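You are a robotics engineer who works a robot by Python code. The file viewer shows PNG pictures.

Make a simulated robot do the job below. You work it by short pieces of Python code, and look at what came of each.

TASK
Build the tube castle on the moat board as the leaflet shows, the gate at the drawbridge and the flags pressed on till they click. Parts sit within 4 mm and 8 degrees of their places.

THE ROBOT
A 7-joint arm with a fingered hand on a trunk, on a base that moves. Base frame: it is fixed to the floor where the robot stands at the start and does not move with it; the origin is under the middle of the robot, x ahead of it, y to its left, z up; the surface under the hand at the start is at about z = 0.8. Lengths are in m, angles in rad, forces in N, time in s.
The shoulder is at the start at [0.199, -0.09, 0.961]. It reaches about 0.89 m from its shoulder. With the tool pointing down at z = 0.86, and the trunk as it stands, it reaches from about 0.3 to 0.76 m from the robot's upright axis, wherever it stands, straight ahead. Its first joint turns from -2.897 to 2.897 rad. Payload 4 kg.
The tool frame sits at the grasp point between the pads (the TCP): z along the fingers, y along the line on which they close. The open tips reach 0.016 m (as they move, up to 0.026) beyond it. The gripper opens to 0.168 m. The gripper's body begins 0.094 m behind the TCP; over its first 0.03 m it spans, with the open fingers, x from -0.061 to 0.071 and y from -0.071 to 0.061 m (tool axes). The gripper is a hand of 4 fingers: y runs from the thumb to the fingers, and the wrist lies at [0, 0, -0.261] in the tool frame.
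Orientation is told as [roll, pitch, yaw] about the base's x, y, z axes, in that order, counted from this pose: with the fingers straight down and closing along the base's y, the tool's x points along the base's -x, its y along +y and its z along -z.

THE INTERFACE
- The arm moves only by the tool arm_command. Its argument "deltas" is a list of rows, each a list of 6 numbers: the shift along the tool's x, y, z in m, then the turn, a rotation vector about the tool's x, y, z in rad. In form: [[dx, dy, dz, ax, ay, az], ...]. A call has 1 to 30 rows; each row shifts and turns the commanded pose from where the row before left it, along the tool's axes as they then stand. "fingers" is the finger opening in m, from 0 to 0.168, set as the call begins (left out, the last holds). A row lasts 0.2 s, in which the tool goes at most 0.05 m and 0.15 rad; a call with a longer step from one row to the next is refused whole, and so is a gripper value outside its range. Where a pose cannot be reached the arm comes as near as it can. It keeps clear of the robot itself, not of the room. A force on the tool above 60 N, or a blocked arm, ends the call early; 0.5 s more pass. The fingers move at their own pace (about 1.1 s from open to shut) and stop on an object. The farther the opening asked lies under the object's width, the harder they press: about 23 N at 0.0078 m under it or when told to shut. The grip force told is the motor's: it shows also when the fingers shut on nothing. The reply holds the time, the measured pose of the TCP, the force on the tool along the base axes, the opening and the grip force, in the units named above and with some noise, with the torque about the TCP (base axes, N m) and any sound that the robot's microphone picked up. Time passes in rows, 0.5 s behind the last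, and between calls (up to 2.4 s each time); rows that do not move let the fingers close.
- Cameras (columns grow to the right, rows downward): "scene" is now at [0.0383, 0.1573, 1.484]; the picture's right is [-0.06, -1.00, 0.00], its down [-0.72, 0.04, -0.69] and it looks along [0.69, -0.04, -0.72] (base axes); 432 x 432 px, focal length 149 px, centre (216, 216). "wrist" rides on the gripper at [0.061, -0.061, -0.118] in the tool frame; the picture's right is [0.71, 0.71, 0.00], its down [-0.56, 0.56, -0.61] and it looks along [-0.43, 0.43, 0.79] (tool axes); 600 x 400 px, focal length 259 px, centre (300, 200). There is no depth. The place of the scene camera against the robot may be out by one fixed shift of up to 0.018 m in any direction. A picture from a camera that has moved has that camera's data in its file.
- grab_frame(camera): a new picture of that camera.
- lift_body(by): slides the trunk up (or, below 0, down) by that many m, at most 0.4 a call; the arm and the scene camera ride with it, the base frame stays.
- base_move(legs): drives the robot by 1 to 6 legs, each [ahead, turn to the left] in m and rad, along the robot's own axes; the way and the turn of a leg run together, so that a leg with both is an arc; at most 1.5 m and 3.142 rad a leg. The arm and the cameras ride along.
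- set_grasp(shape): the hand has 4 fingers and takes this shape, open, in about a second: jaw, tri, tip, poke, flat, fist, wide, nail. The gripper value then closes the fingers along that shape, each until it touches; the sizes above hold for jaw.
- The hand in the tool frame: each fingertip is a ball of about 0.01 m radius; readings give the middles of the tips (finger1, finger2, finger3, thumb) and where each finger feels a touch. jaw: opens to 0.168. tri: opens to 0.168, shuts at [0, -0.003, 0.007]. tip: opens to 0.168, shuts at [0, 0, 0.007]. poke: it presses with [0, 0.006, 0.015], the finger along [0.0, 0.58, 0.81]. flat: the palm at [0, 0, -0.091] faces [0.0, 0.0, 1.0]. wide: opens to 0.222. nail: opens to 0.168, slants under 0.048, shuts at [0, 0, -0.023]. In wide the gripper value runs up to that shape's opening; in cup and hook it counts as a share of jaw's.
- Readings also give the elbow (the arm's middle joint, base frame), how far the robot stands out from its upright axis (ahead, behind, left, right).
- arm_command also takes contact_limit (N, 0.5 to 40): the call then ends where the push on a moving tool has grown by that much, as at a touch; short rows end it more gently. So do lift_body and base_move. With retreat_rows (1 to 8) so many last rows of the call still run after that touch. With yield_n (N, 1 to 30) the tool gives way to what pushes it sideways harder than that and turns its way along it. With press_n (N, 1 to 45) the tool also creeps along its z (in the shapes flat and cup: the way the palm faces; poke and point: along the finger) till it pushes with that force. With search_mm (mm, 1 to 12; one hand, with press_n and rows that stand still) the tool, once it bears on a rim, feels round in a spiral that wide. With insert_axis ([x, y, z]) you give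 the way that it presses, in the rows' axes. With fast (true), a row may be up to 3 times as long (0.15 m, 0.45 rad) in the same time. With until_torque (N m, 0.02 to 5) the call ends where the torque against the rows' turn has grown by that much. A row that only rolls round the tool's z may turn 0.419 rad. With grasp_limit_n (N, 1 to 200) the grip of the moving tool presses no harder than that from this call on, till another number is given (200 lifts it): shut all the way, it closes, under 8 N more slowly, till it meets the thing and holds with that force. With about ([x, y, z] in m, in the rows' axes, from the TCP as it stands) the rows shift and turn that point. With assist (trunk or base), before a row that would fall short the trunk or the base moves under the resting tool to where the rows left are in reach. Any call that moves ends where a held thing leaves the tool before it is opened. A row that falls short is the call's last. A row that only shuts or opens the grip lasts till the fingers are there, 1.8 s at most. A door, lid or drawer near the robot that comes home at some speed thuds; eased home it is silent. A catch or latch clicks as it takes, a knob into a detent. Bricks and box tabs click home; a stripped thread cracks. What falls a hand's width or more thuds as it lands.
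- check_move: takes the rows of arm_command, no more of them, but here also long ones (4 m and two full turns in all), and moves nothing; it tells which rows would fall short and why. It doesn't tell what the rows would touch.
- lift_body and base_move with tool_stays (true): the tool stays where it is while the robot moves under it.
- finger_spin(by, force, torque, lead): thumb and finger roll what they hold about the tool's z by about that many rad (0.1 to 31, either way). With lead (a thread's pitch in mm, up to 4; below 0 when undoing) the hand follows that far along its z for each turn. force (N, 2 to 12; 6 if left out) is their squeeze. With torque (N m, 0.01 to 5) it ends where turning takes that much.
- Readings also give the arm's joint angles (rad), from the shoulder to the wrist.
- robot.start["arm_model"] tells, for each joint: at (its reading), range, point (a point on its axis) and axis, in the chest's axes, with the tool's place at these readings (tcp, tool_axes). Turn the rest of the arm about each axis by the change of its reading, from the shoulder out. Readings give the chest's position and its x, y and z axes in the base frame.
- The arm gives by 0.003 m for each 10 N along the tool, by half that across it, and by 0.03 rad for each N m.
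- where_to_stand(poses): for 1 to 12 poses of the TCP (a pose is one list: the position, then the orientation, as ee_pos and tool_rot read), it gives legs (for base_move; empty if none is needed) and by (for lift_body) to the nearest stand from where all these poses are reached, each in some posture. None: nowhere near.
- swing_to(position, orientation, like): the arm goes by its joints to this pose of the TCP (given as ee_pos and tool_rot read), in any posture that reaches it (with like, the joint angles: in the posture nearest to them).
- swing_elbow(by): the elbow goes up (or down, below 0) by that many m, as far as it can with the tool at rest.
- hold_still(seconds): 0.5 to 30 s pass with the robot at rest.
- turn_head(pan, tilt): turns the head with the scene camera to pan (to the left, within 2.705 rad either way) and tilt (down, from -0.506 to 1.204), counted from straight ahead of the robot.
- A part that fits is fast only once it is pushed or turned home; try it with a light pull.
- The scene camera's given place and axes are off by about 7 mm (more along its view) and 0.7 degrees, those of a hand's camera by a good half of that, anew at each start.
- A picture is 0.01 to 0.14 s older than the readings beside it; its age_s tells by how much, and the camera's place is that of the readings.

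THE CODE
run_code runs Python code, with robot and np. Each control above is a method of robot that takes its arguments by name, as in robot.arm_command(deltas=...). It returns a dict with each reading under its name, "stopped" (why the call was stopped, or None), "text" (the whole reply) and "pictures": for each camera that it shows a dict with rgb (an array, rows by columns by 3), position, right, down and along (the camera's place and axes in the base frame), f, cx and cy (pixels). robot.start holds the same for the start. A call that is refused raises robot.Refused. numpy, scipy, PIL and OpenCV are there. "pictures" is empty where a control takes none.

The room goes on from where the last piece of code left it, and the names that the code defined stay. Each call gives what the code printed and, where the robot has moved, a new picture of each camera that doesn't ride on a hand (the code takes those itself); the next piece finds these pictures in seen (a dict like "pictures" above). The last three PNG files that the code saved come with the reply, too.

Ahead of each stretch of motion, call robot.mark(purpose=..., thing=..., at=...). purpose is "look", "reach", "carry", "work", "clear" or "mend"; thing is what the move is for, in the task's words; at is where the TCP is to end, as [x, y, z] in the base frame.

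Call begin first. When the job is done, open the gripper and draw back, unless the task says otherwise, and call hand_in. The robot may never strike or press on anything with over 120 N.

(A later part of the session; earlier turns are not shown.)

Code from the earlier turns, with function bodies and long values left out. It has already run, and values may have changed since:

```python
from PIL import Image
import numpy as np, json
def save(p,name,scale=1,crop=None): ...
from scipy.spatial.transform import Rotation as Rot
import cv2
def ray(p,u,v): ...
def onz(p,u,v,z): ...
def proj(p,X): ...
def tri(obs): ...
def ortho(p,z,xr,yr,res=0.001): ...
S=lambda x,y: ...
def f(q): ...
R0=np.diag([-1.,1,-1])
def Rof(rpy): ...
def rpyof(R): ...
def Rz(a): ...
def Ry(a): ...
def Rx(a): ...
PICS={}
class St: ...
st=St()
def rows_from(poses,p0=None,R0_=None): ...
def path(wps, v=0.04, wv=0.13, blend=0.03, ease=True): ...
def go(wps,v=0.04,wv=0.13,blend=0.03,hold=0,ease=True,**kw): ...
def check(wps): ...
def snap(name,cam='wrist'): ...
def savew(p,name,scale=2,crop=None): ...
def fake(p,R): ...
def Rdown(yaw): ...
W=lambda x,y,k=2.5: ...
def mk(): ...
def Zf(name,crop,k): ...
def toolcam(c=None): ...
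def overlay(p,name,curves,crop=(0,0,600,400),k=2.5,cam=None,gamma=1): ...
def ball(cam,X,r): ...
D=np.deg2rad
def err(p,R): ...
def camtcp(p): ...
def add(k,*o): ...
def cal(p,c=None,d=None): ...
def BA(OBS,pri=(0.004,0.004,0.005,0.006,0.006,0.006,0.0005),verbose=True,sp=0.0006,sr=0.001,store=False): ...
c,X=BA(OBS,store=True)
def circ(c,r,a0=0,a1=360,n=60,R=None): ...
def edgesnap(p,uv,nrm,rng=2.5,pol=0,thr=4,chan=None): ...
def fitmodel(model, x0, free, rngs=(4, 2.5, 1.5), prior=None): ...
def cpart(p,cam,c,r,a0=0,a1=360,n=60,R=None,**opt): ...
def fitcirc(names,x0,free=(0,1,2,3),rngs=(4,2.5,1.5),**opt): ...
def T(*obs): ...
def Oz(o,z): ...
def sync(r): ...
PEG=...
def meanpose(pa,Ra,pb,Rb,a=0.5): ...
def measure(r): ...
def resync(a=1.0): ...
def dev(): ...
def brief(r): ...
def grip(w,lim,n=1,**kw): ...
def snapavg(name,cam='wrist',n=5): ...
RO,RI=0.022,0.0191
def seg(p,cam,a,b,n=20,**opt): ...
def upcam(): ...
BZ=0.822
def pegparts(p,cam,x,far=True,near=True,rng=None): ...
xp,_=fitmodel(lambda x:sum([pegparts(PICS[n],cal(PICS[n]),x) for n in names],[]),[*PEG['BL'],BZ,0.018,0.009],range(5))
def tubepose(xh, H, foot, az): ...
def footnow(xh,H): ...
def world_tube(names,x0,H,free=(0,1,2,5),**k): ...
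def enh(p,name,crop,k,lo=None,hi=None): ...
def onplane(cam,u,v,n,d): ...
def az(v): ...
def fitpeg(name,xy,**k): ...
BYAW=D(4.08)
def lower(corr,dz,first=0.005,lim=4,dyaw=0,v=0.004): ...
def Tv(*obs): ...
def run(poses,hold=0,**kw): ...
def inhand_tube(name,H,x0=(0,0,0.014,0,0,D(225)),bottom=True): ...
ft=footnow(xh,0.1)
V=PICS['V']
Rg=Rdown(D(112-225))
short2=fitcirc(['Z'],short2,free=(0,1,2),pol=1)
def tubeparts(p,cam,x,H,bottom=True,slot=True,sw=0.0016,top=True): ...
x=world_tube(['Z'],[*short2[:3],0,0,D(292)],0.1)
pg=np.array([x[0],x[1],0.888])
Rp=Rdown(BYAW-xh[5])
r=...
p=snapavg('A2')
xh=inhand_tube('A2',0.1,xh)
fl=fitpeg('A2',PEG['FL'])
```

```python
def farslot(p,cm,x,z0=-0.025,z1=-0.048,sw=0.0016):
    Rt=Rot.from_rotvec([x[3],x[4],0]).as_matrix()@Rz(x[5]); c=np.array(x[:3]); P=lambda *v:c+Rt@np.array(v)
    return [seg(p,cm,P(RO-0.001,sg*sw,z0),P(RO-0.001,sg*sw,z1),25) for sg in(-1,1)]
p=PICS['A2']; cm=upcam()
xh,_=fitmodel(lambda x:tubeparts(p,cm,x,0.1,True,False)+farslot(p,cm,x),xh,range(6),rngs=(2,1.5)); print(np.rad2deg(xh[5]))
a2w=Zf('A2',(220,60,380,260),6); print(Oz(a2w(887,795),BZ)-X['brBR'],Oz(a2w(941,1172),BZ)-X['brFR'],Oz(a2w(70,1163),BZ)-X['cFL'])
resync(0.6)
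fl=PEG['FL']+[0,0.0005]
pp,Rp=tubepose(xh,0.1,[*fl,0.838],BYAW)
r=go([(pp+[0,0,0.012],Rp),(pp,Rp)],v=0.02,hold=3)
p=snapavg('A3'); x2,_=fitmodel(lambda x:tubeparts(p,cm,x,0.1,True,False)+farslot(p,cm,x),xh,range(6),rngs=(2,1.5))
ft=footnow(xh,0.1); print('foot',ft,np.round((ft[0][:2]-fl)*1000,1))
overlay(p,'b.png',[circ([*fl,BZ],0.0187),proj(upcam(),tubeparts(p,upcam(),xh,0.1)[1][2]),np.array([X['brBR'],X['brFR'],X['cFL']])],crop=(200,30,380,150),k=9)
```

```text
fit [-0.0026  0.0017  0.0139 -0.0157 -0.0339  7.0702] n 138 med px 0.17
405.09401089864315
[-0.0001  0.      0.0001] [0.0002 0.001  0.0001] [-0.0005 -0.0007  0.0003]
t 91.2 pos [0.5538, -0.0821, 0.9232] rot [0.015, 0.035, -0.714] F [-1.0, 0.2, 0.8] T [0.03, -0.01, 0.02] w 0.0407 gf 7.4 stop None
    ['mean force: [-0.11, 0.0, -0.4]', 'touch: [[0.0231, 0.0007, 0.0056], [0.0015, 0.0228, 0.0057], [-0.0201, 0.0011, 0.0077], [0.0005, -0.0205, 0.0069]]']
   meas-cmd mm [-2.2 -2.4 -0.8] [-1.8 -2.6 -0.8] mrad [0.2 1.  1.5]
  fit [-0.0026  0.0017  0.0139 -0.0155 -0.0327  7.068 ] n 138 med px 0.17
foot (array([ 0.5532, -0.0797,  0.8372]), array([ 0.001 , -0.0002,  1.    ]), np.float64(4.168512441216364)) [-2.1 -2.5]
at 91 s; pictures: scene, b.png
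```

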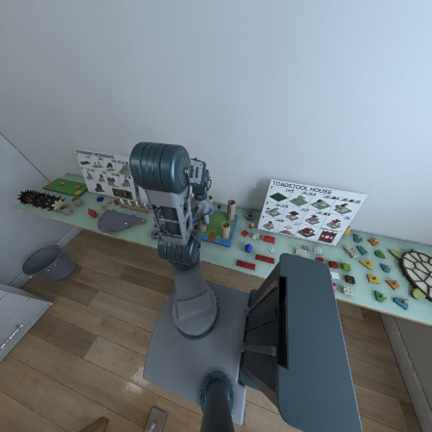

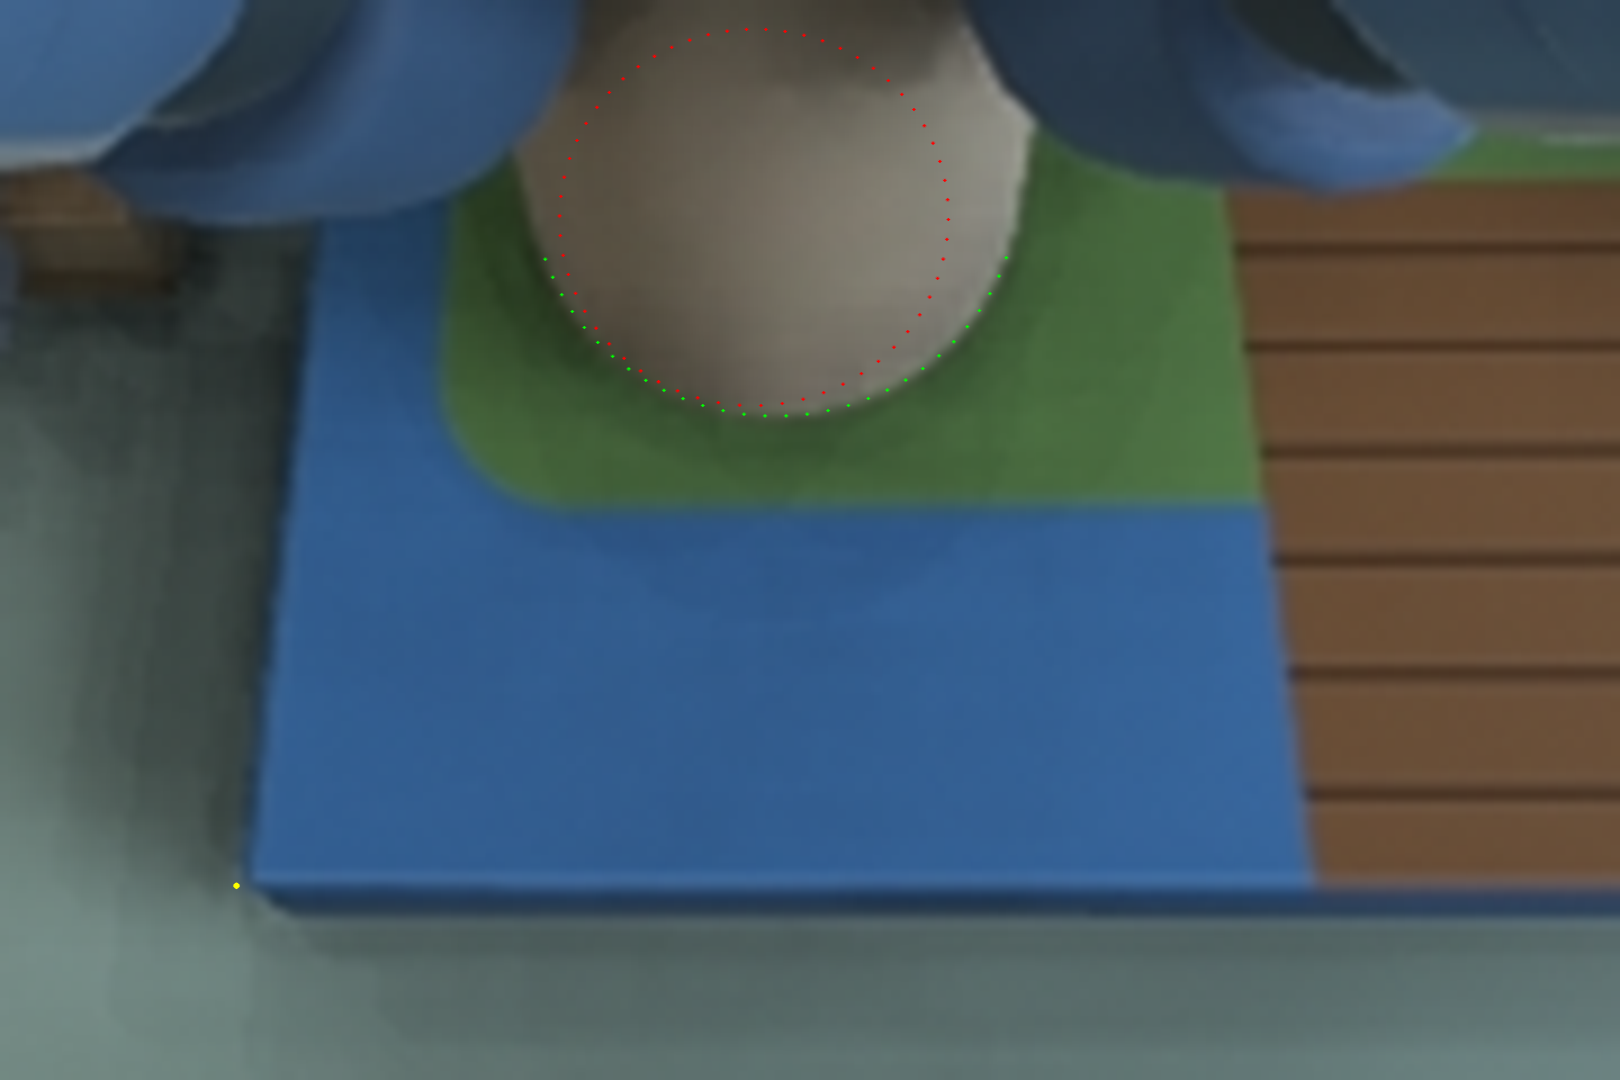

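```python
r=lower([0.0017,0.0018],0.019,first=0.002)
p=snapavg('A4'); xh,_=fitmodel(lambda x:tubeparts(p,cm,x,0.1,True,False)+farslot(p,cm,x),xh,range(6),rngs=(3,2,1.5)); ft=footnow(xh,0.1); print('foot',ft)
savew(p,'a.png',2.5)
```

```text
t 93.2 pos [0.5555, -0.08, 0.9073] rot [0.015, 0.035, -0.714] F [-0.6, 0.4, 1.5] T [0.03, 0.0, 0.03] w 0.0402 gf 7.8 stop stopped in row 6: the force on the tool changed by as much as was asked; the commanded pose now lies on the row's line, as far along as the tool got
    ['touch: [[0.0242, 0.0003, 0.0057], [0.0009, 0.0231, 0.0061], [-0.0195, 0.0009, 0.0068], [0.0006, -0.0208, 0.0056]]', "stopped in row 6: the force on the tool changed by as much as was asked; the commanded pose now lies on the row's line, as far along as the tool got"]
   meas-cmd mm [-2.2 -2.1 -0.2] [-1.3 -0.2  0.2] mrad [0.6 0.  2. ]
  fit [-0.0028  0.0018  0.0139 -0.0204 -0.037   7.0662] n 138 med px 0.21
foot (array([ 0.5551, -0.0768,  0.8215]), array([0.0007, 0.0049, 1.    ]), np.float64(3.9711463297964587))
at 93 s; pictures: scene, a.png
```

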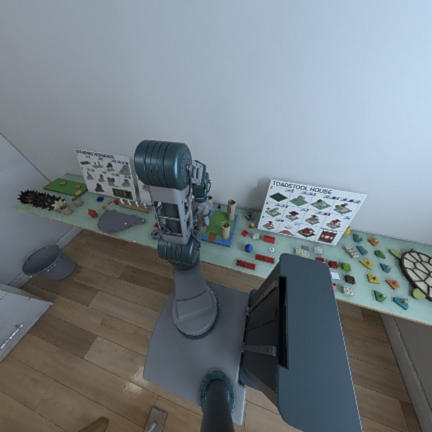

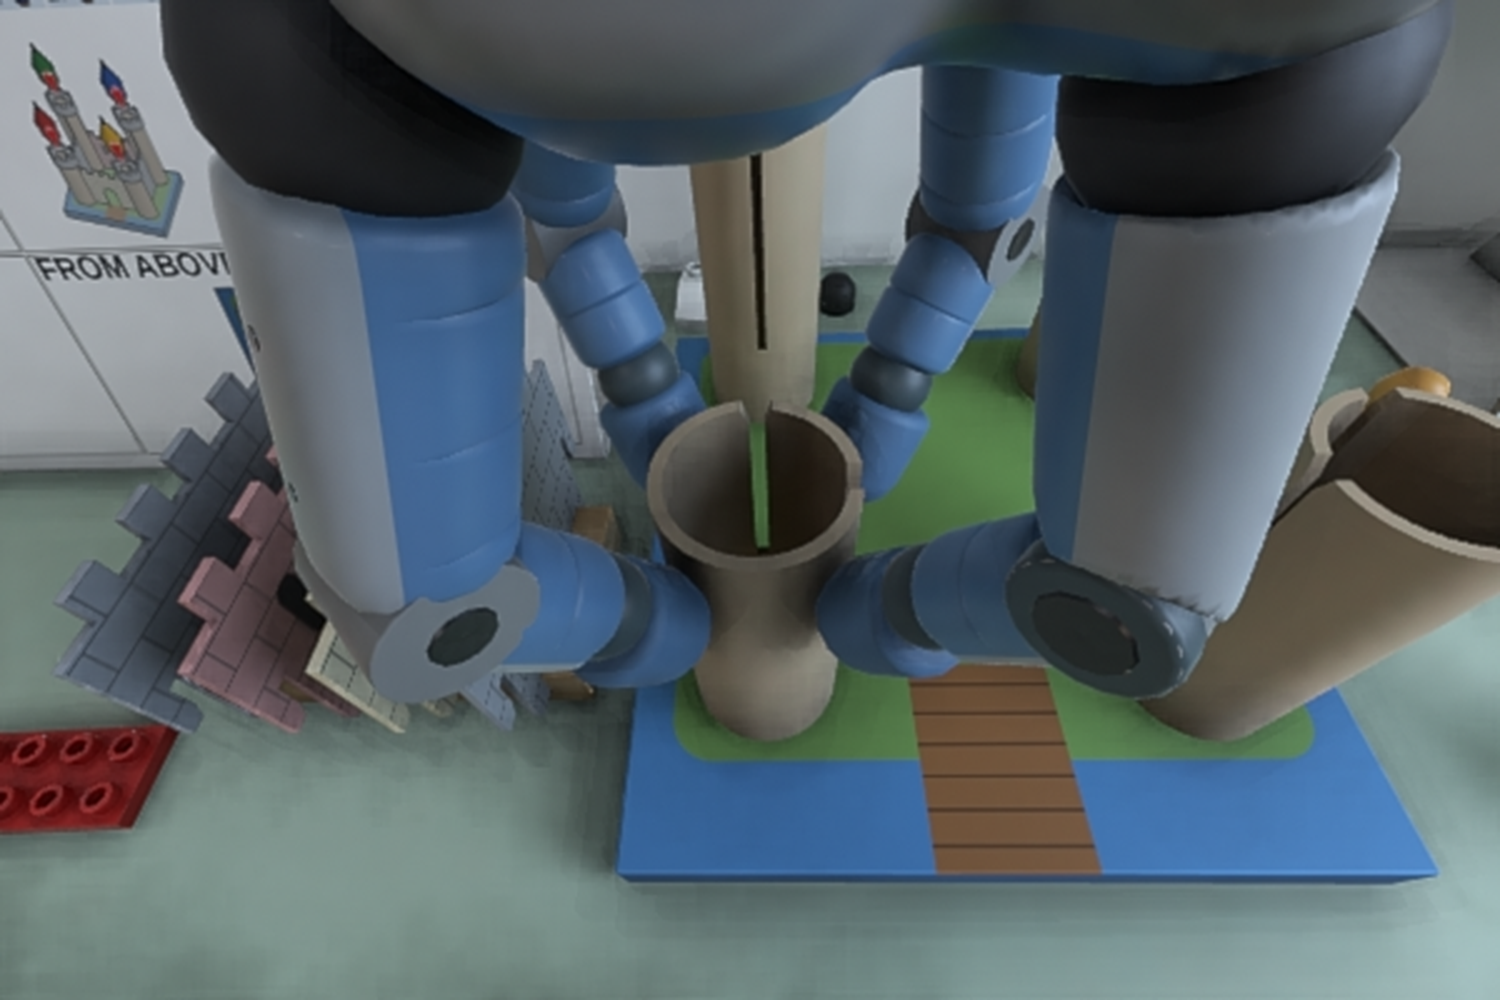

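```python
robot.mark(purpose='clear',thing='second short tube',at=list(st.p+[0,0,0.05]))
r=go([(st.p+[0,0,0.002],None),(st.p+[0,0,0.048],None)],v=0.015,hold=0,fingers=0.062)
p=snapavg('A5'); cg=cal(p)
x,_=fitmodel(lambda x:tubeparts(p,cg,x,0.1,True,False)+farslot(p,cg,x),[*PEG['FL'],0.922,0,0,BYAW],range(6)); print('FL slot',np.rad2deg(x[5]))
robot.mark(purpose='reach',thing='grey side wall',at=[0.5835,0.001,0.891])
Rw=Rdown(BYAW-np.pi/4)
r=go([([0.5835,0.001,0.955],Rw)],hold=2)
p=snapavg('A6'); savew(p,'a.png',2.5)
def planeview(name,c,u,ur,zr,res=0.0002):
    p=PICS[name]; cam=cal(p); us=np.arange(ur[0],ur[1],res); zs=np.arange(zr[1],zr[0],-res); U,Z=np.meshgrid(us,zs)
    P=np.stack([c[0]+U*u[0],c[1]+U*u[1],Z],-1); uv=proj(cam,P).astype(np.float32)
    im=cv2.remap(p['rgb'],uv[...,0]-0.5,uv[...,1]-0.5,cv2.INTER_CUBIC)
    for a in np.arange(-0.06,0.061,0.01): im[::8,min(int((a-ur[0])/res),im.shape[1]-1)]=(255,0,0)
    for z in np.arange(0.80,zr[1],0.01): im[min(int((zr[1]-z)/res),im.shape[0]-1),::8]=(255,0,0)
    return im
ux=np.array([np.cos(BYAW),np.sin(BYAW)]); uy=np.array([-ux[1],ux[0]])
ims=[planeview('D2',np.array([0.5766,0.0974])+0.0015*uy,ux,(-0.07,0.07),(0.795,0.90)),planeview('J',np.array([0.5835,0.0014])-0.0015*uy,ux,(-0.07,0.07),(0.795,0.90))]
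Image.fromarray(np.hstack(ims)).save('b.png')
```

```text
t 94.6 pos [0.5557, -0.0797, 0.9551] rot [0.019, 0.033, -0.712] F [0.3, -0.1, -0.1] T [0.02, 0.01, 0.0] w 0.0629 gf 0.1 stop None
   meas-cmd mm [-2.  -1.8 -0.4] [-2.4 -0.4 -1.1] mrad [ 1.6 -2.3  1.8]
  fit [ 0.5546 -0.0763  0.9222 -0.0048 -0.0001  0.0584] n 137 med px 0.14
FL slot 3.344278895256818
t 95.9 pos [0.5791, -0.0002, 0.9541] rot [-0.003, 0.002, -0.716] F [0.0, -0.4, -0.4] T [-0.01, -0.01, 0.01] w 0.0629 gf 0.2 stop None
    ['mean force: [-0.09, -0.07, -0.24]']
   meas-cmd mm [-4.4 -1.2 -0.9] [-3.6 -1.  -1.1] mrad [-0.4  2.3 -0.8]
at 96 s; pictures: scene, a.png, b.png
```

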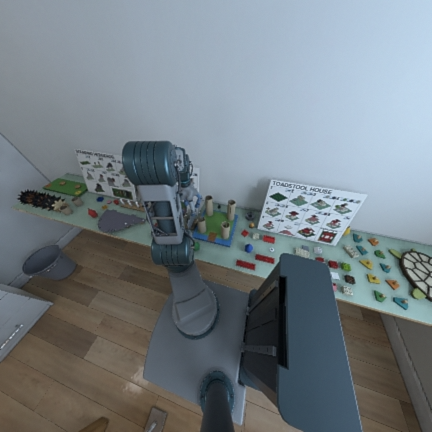

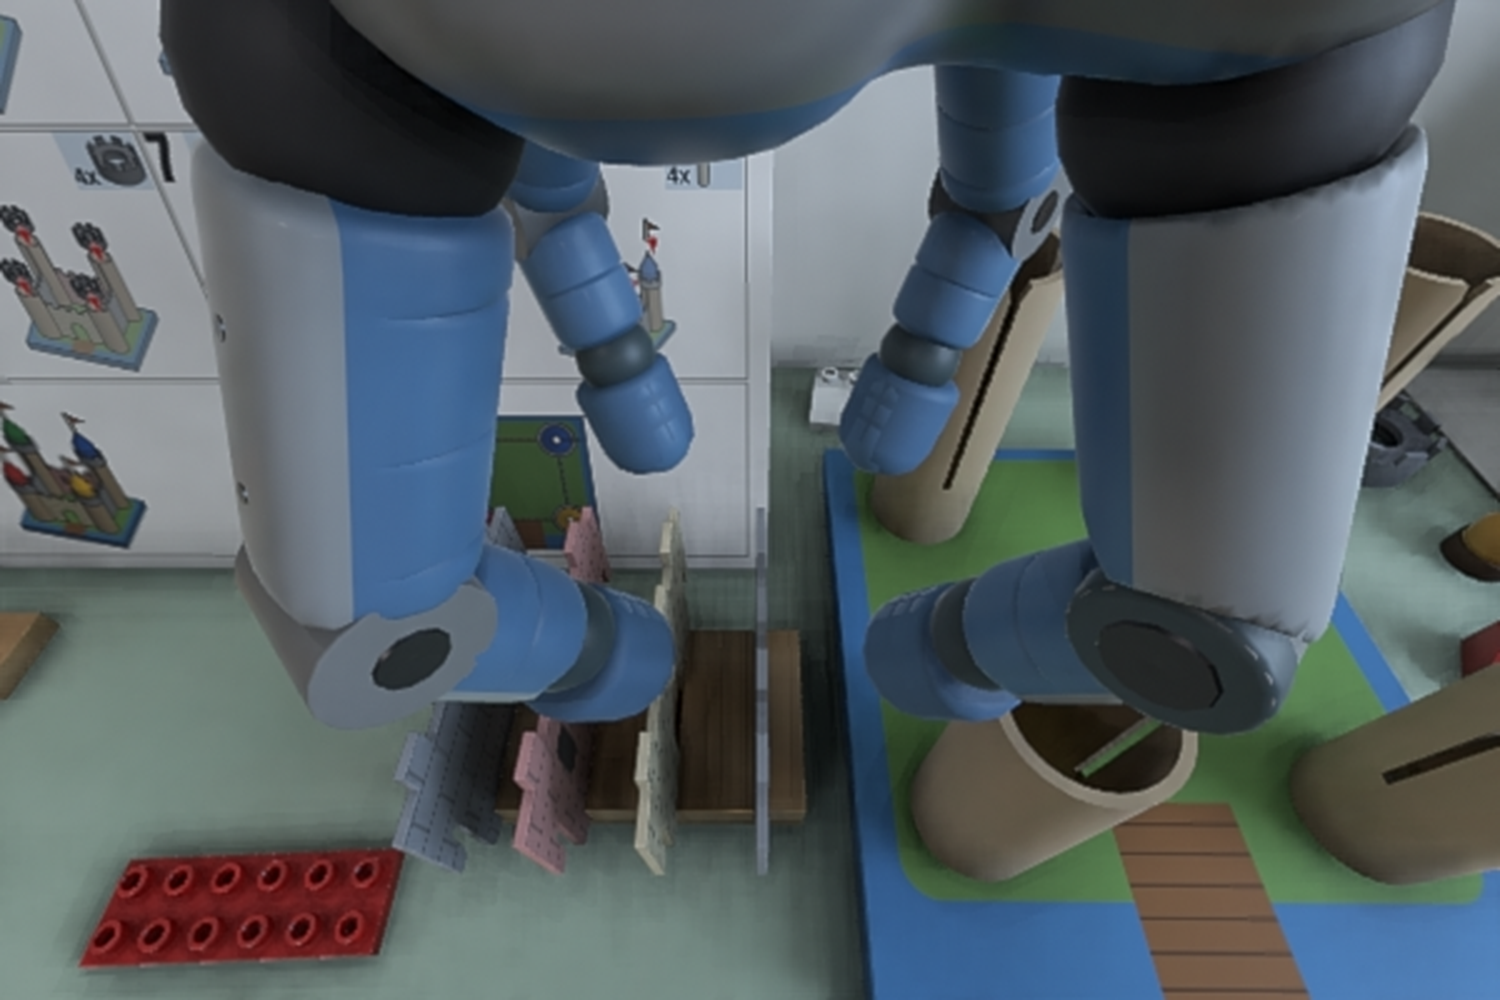

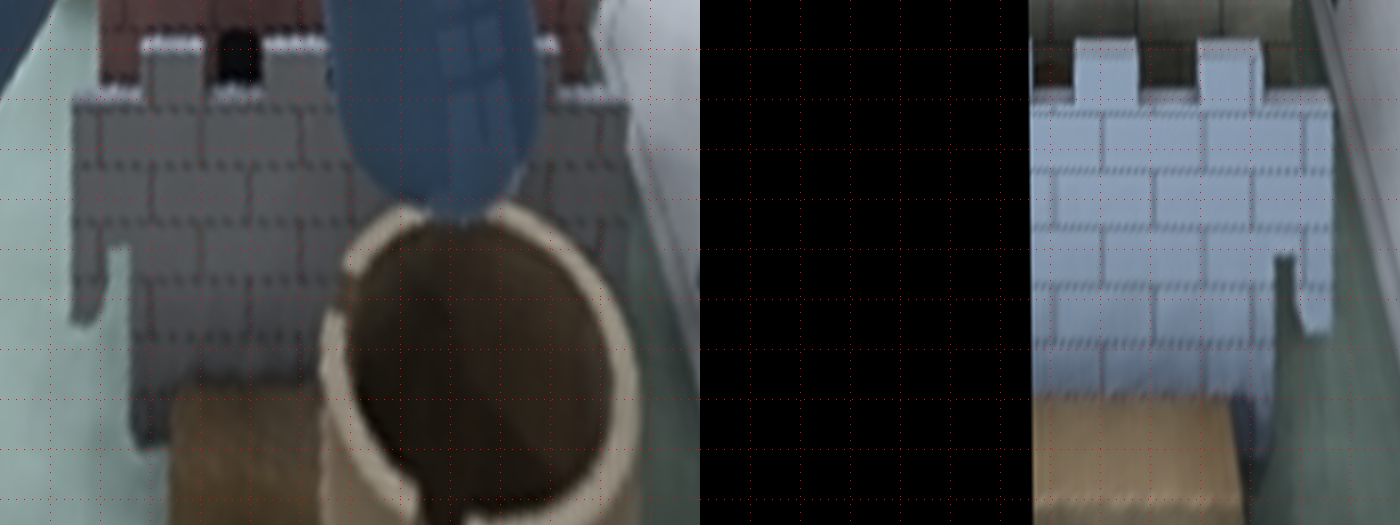

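```python
p=PICS['A6']; savew(p,'a.png',9,(270,40,400,210))
WT=0.0014
def wallparts(p,cam,x,segs=None,endface=True):
    # x: middle of the shoulder line, roll about the wall's length, pitch, azimuth of the end nearest the camera
    Rt=Rz(x[5])@Rot.from_rotvec([x[3],x[4],0]).as_matrix(); c=np.array(x[:3]); P=lambda *v:c+Rt@np.array(v)
    o=[]
    for u0,u1,z in (segs or [(0.046,0.055,0),(0.031,0.041,0.0115),(0.006,0.0165,0.0115),(-0.0165,-0.006,0.0115),(-0.041,-0.031,0.0115),(-0.055,-0.046,0)]):
        for sg in(-1,1): o.append(seg(p,cam,P(u0,sg*WT,z),P(u1,sg*WT,z),8))
    if endface:
        for sg in(-1,1): o.append(seg(p,cam,P(0.0558,sg*WT,-0.003),P(0.0558,sg*WT,-0.04),14))
    return o
cg=cal(p)
x,_=fitmodel(lambda x:wallparts(p,cg,x),[0.5835,0.0014,0.8787,0,0,BYAW+np.pi],[1,5],rngs=(2,1.5,1))
print(np.rad2deg(x[5])); wall4=x
overlay(p,'b.png',[q[2] for q in wallparts(p,cg,x)]+[np.array([[x[0]+s_*0.0558*ux[0],x[1]+s_*0.0558*ux[1],z] for s_ in(-1,1) for z in(0.8787,0.834)])],crop=(270,40,320,210),k=9)
```

```text
fit [0.5835 0.001  0.8787 0.     0.     3.2144] n 120 med px 0.25
184.17010980582518
at 96 s; pictures: a.png, b.png
```

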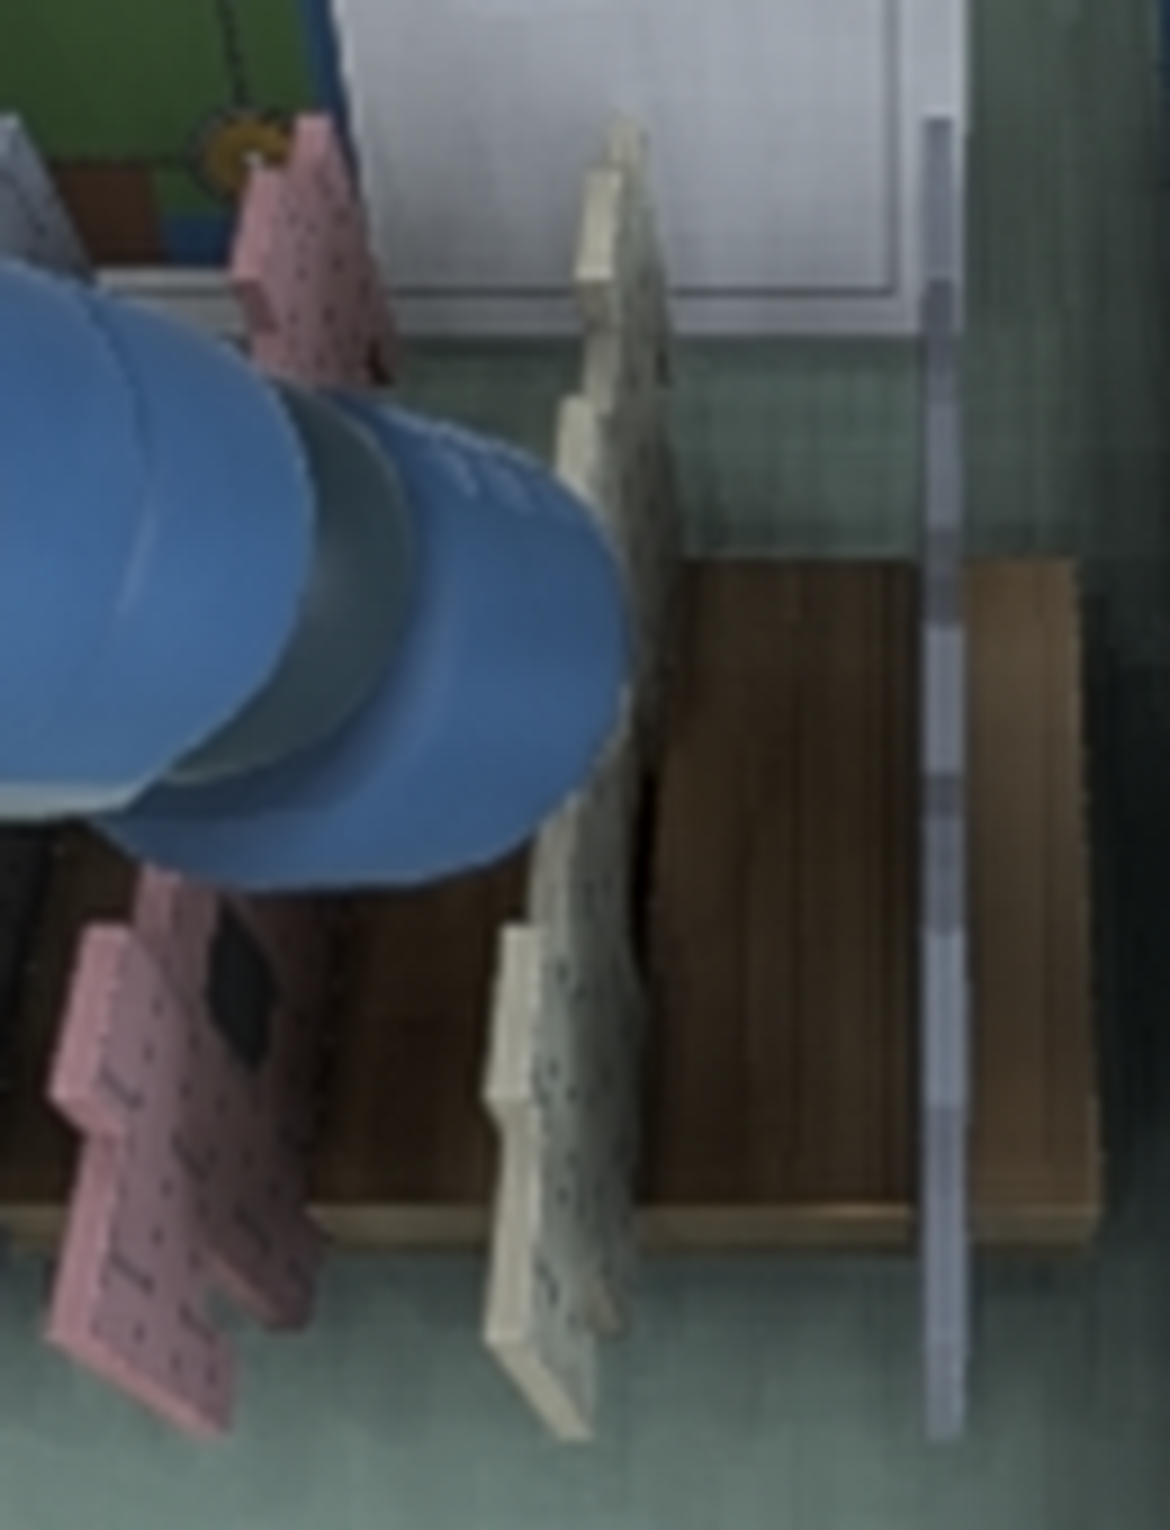

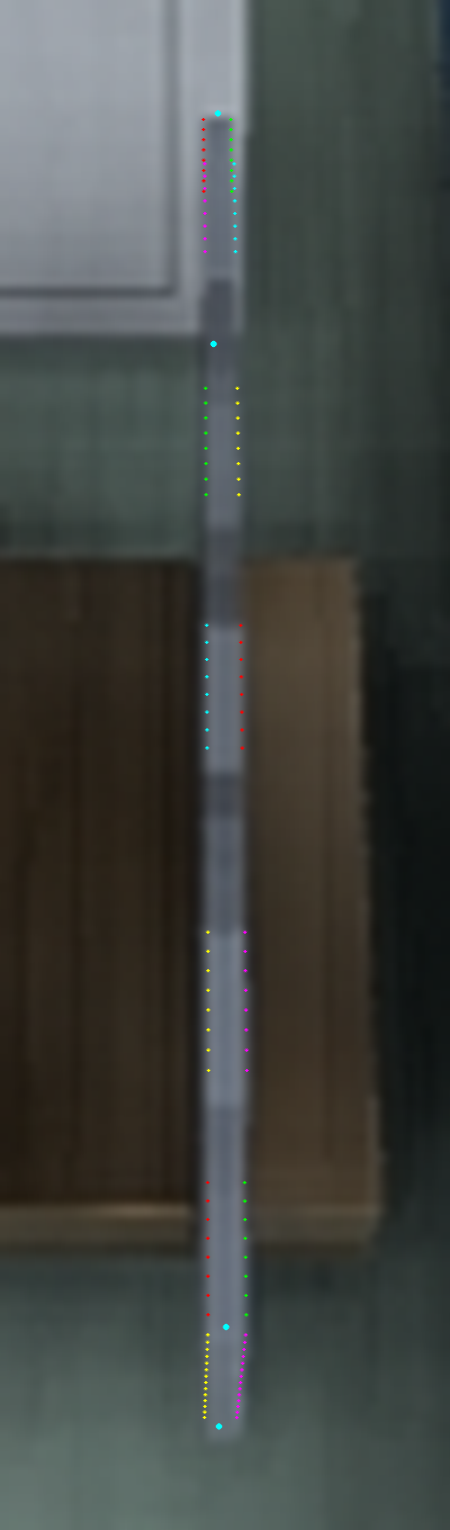

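```python
WT=0.0015
def wallparts(p,cam,x,segs=None,endface=True,far=True):
    Rt=Rz(x[5])@Rot.from_rotvec([x[3],x[4],0]).as_matrix(); c=np.array(x[:3]); P=lambda *v:c+Rt@np.array(v)
    o=[]
    for u0,u1,z in (segs or [(0.046,0.055,0),(0.031,0.041,0.0115),(0.006,0.0165,0.0115),(-0.0165,-0.006,0.0115),(-0.041,-0.031,0.0115),(-0.055,-0.046,0)]):
        for sg in(-1,1): o.append(seg(p,cam,P(u0,sg*WT,z),P(u1,sg*WT,z),8))
    if endface:
        for sg in(-1,1): o.append(seg(p,cam,P(0.0558,sg*WT,-0.003),P(0.0558,sg*WT,-0.04),14))
        o.append(seg(p,cam,P(0.0558,-0.0007,-0.0445),P(0.0558,0.0007,-0.0445),8))
    if far: o.append(seg(p,cam,P(-0.0558,-0.0007,0),P(-0.0558,0.0007,0),8))
    return o
wall4,_=fitmodel(lambda x:wallparts(p,cg,x),wall4,[0,1,5],rngs=(2.5,1.5,1))
resync(0.6)
pg=np.array([wall4[0],wall4[1],0.889])
r=go([(pg+[0,0,0.045],Rw),(pg+[0,0,0.024],Rw)],v=0.02,hold=2,fingers=0.022); print(r['fingertips'])
p=snapavg('A7'); savew(p,'a.png',2.5)
NEAR=[(0.046,0.055,0),(0.031,0.041,0.0115)]
cm=upcam()
def inhand_wall(name,x0,free=(0,1,5),segs=NEAR,far=False,rngs=(4,2.5,1.5),show=None):
    p=PICS[name]; m=lambda x:wallparts(p,cm,x,segs,True,far)
    x,_=fitmodel(m,x0,free,rngs); print('   mid mm',np.round(x[:3]*1000,1),'roll,pitch mrad',np.round(x[3:5]*1000,1),'az',round(np.rad2deg(x[5]),2))
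    if show: overlay(p,show,[proj(cm,q[2]) for q in m(x)],crop=(240,30,350,270),k=6)
    return x
U=st.mR@R0; x0=np.r_[U.T@(wall4[:3]-st.mp),0,0,D(225)]; print(x0)
xw=inhand_wall('A7',x0,show='b.png')
```

```text
fit [0.5825 0.0009 0.8787 0.     0.     3.2137] n 139 med px 0.22
t 97.6 pos [0.5844, 0.0004, 0.9122] rot [-0.002, 0.002, -0.716] F [0.1, -0.2, 0.7] T [0.03, -0.02, -0.03] w 0.0238 gf 6.1 stop None
    ['mean force: [-0.52, -0.17, -0.08]']
   meas-cmd mm [ 1.9 -0.5 -0.8] [2.6 0.6 0.9] mrad [ 0.5  2.  -2.2]
[[0.0161, 0.0005, 0.0052], [-0.0002, 0.0176, 0.0048], [-0.0171, 0.0005, 0.0049], [-0.0007, -0.0196, 0.0046]]
[-0.0016 -0.0015 -0.0344  0.      0.      3.927 ]
  fit [-0.002  -0.     -0.0344  0.      0.      3.9442] n 68 med px 0.14
   mid mm [ -2.   -0.  -34.4] roll,pitch mrad [0. 0.] az 225.99
at 98 s; pictures: scene, a.png, b.png
```

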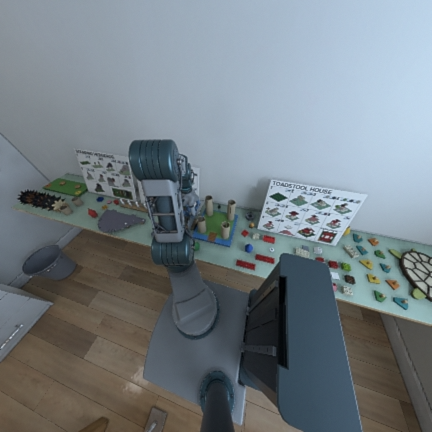

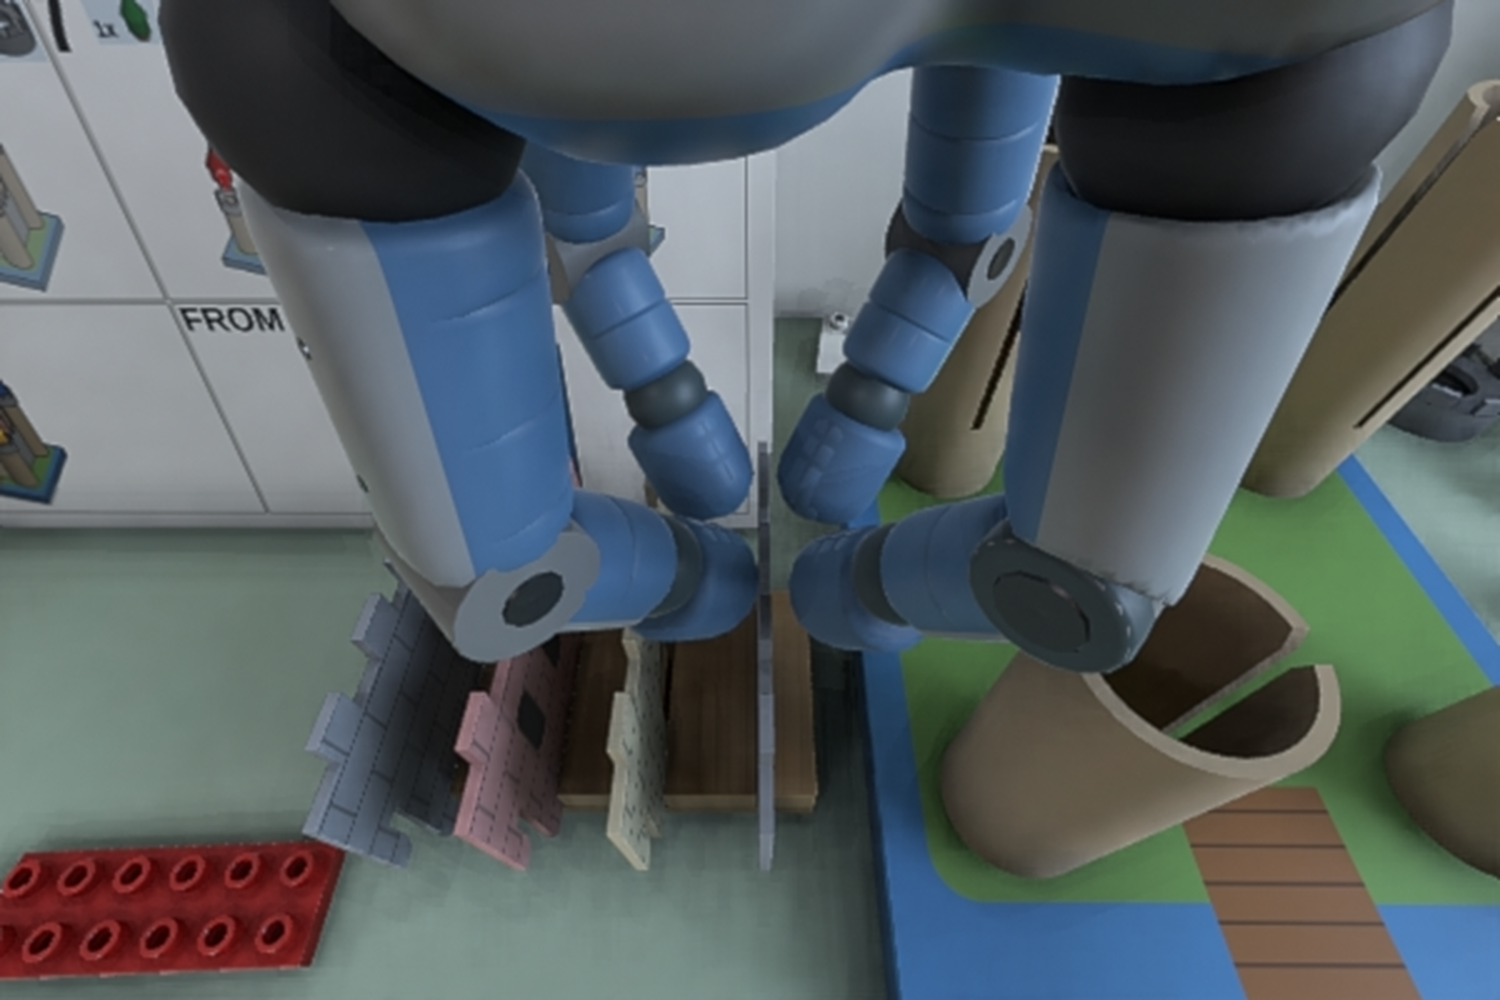

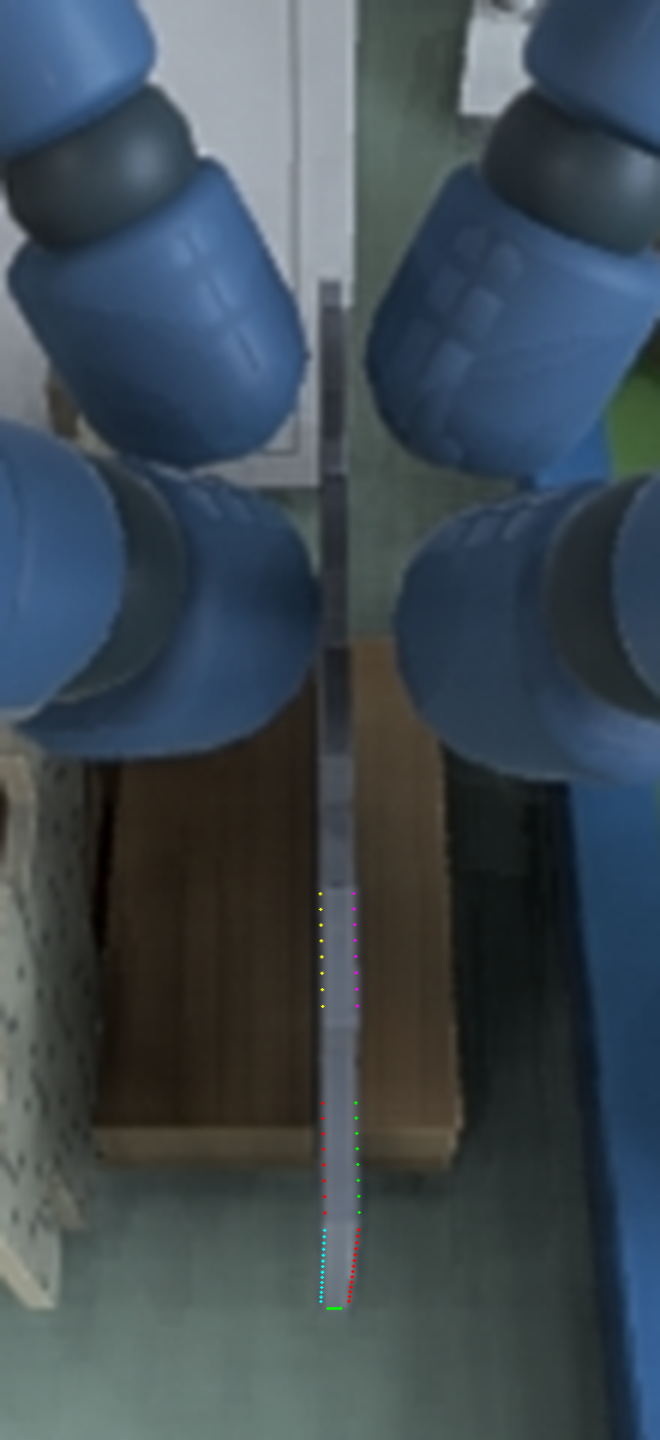

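```python
r=robot.hold_still(seconds=0.5); measure(r); print(r['text']); dev()
p=snapavg('A8'); savew(p,'a.png',5,(200,100,390,260))
```

```text
t: 98.1
ee_pos: [0.5844, 0.0004, 0.9122]
tool_rot: [-0.002, 0.002, -0.716]
wrist_force: [-0.2, -0.1, 0.1]
mean force: [-0.21, 0.03, -0.07]
ft_torque: [0.0, 0.02, 0.02]
gripper_width: 0.0209
gripper_force: 0.1
shape: jaw
fingertips: [[0.0203, 0.0002, 0.0065], [0.001, 0.0199, 0.006], [-0.0205, 0.0001, 0.0069], [-0.0001, -0.021, 0.0072]]
joint angles: [0.85, 0.414, 0.208, 2.133, -0.002, 0.803, -0.485]
elbow: [0.37, -0.0834, 1.3485]
trunk travel left (down, up): [-0.583, 0.007]
robot x, y, heading: [0.1766, -0.2929, 1.629]
stands out: [0.326, 0.256, 0.267, 0.489]
chest position: [0.1731, -0.2921, 1.0984]
chest axes: [[-0.063, 0.998, 0.0], [-0.998, -0.063, 0.0001], [0.0001, 0.0, 1.0]]
head pan, tilt: [-1.299, 0.85]
   meas-cmd mm [ 1.9 -0.5 -0.8] [2.5 0.6 0.9] mrad [ 0.5  2.  -2.2]
at 98 s; pictures: scene, a.png
```

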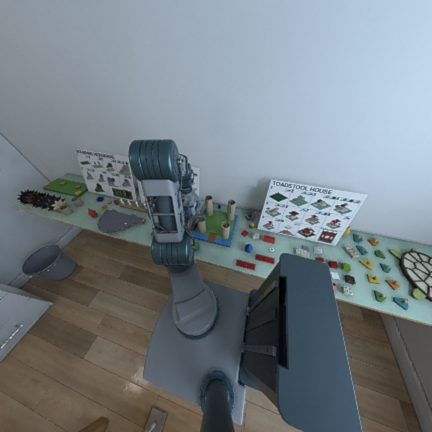

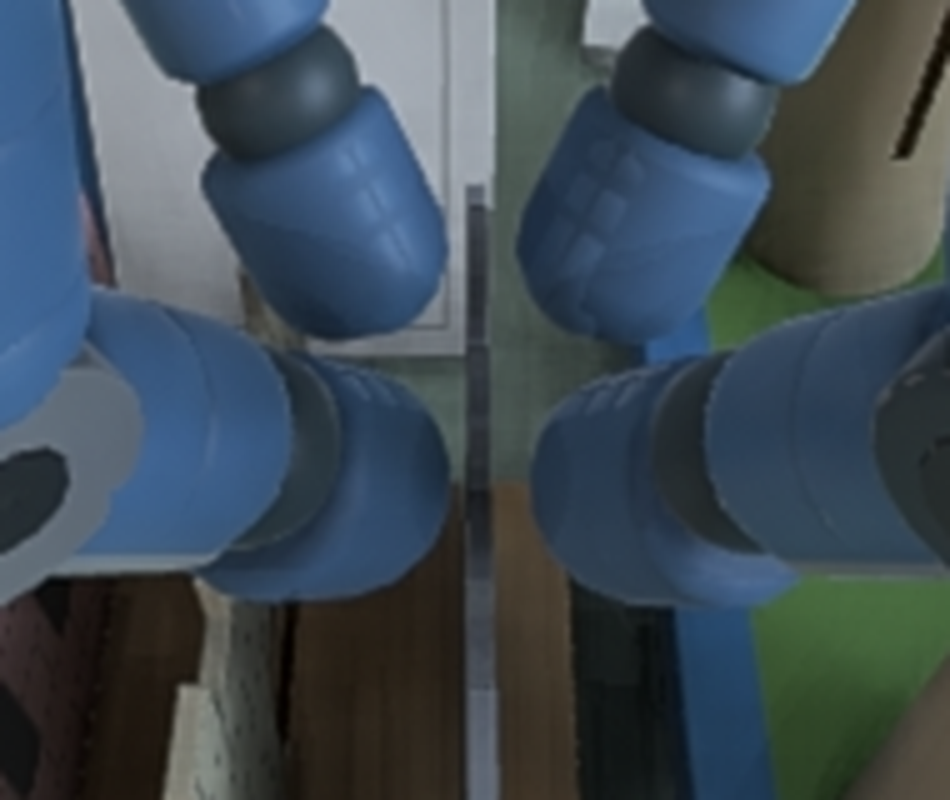

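```python
xw=inhand_wall('A8',xw,segs=None,far=True,free=(0,1,2,5))
U=st.mR@R0; d=U@xw[:3]; print(d,st.mp+d)
r=go([(st.p+[d[0],d[1],-0.005],None),(st.p+[d[0],d[1],d[2]+0.0103],None)],v=0.005,blend=0,ease=False,contact_limit=3,hold=1)
p=snapavg('A9'); xw=inhand_wall('A9',[0,0,-0.0103,0,0,xw[5]],segs=None,far=True,free=(0,1,2,5),show='b.png'); savew(p,'a.png',2.5)
```

```text
fit [-0.0016 -0.0005 -0.0347  0.      0.      3.931 ] n 137 med px 0.17
   mid mm [ -1.6  -0.5 -34.7] roll,pitch mrad [0. 0.] az 225.23
[-0.0016  0.0007 -0.0347] [0.5831 0.0016 0.8784]
t 99.5 pos [0.5823, 0.0008, 0.8875] rot [-0.003, 0.002, -0.716] F [-0.3, 0.2, 0.2] T [0.01, 0.03, 0.0] w 0.0217 gf 0.0 stop None
   meas-cmd mm [ 1.4 -0.8 -1.1] [ 2.6 -1.3 -1.3] mrad [-0.4  2.4 -1.8]
  fit [ 0.0003  0.001  -0.0083  0.      0.      3.9286] n 135 med px 0.19
   mid mm [ 0.3  1.  -8.3] roll,pitch mrad [0. 0.] az 225.09
at 99 s; pictures: scene, b.png, a.png
```

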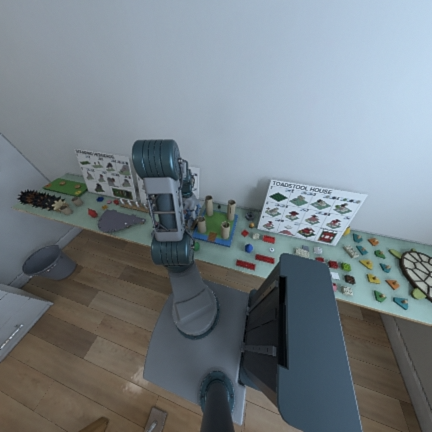

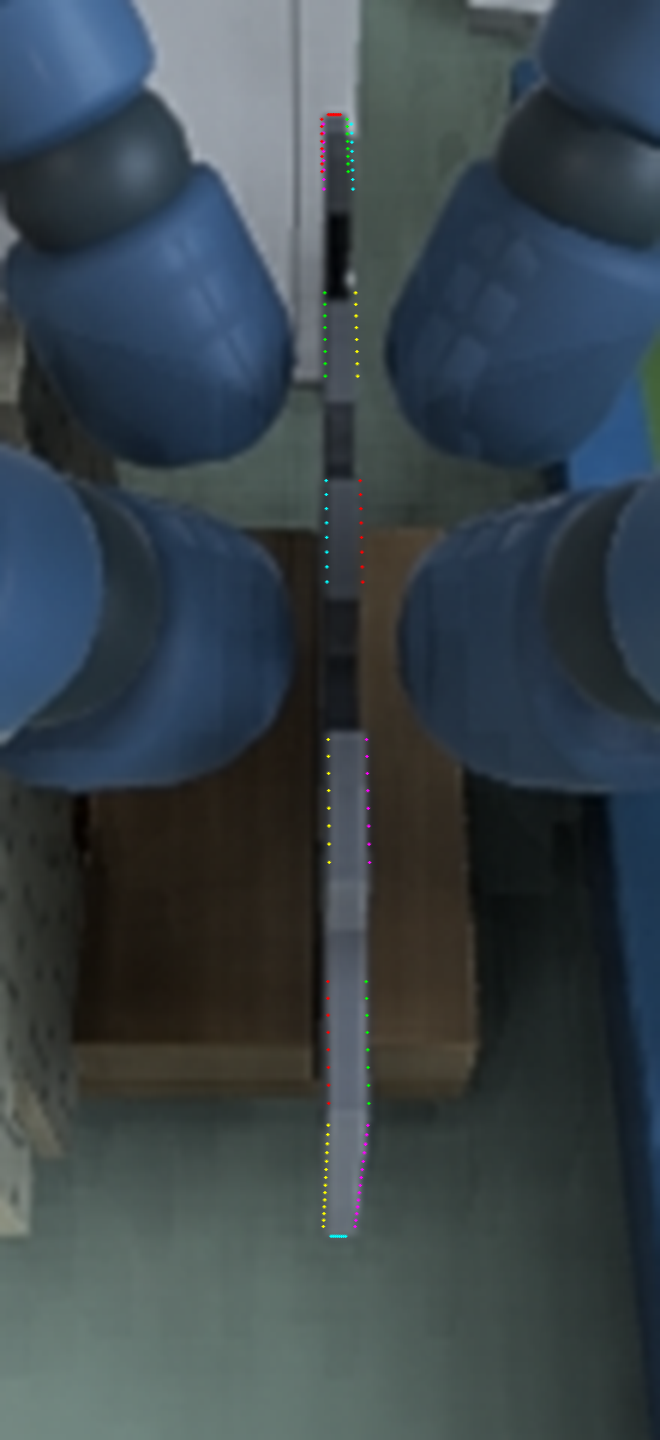

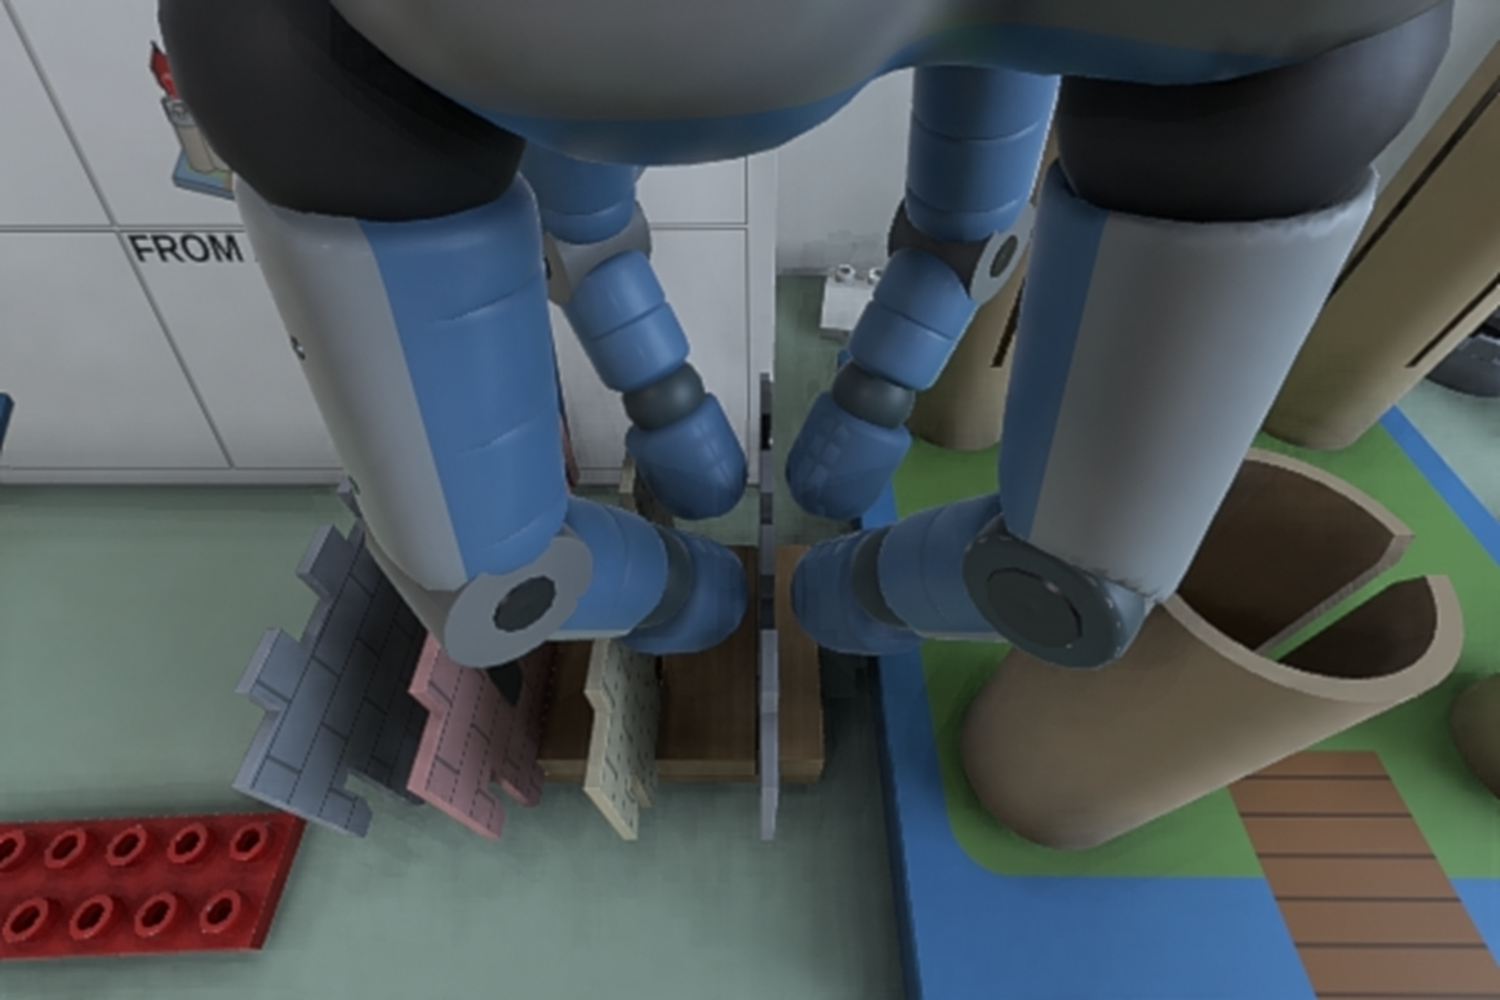

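```python
r=grip(0.0,7.5)
p=snapavg('B1'); xw=inhand_wall('B1',xw,segs=None,far=True,free=(0,1,2,3,5),show='b.png'); savew(p,'a.png',2.5)
```

```text
t 100.8 pos [0.5824, 0.0009, 0.8873] rot [-0.002, 0.002, -0.716] F [0.2, 0.2, -0.5] T [0.02, 0.0, 0.02] w 0.0078 gf 7.2 stop None
    ['mean force: [-0.04, 0.11, 0.45]', 'touch: [[0.0071, -0.0044, 0.0066], [-0.0039, 0.0069, 0.0066], [-0.0066, 0.0039, 0.0058], [0.0042, -0.0071, 0.0067]]']
   meas-cmd mm [ 1.5 -0.7 -1.3] [ 2.6 -1.2 -1.6] mrad [ 0.1  1.9 -1.6]
    tips [[0.0121, -0.0001, 0.0059], [0.0, 0.0123, 0.0068], [-0.0138, -0.0002, 0.0052], [-0.0001, -0.0122, 0.006]]
  fit [ 0.0005  0.0007 -0.0073  0.0143  0.      3.918 ] n 135 med px 0.12
   mid mm [ 0.5  0.7 -7.3] roll,pitch mrad [14.3  0. ] az 224.49
at 101 s; pictures: scene, b.png, a.png
```

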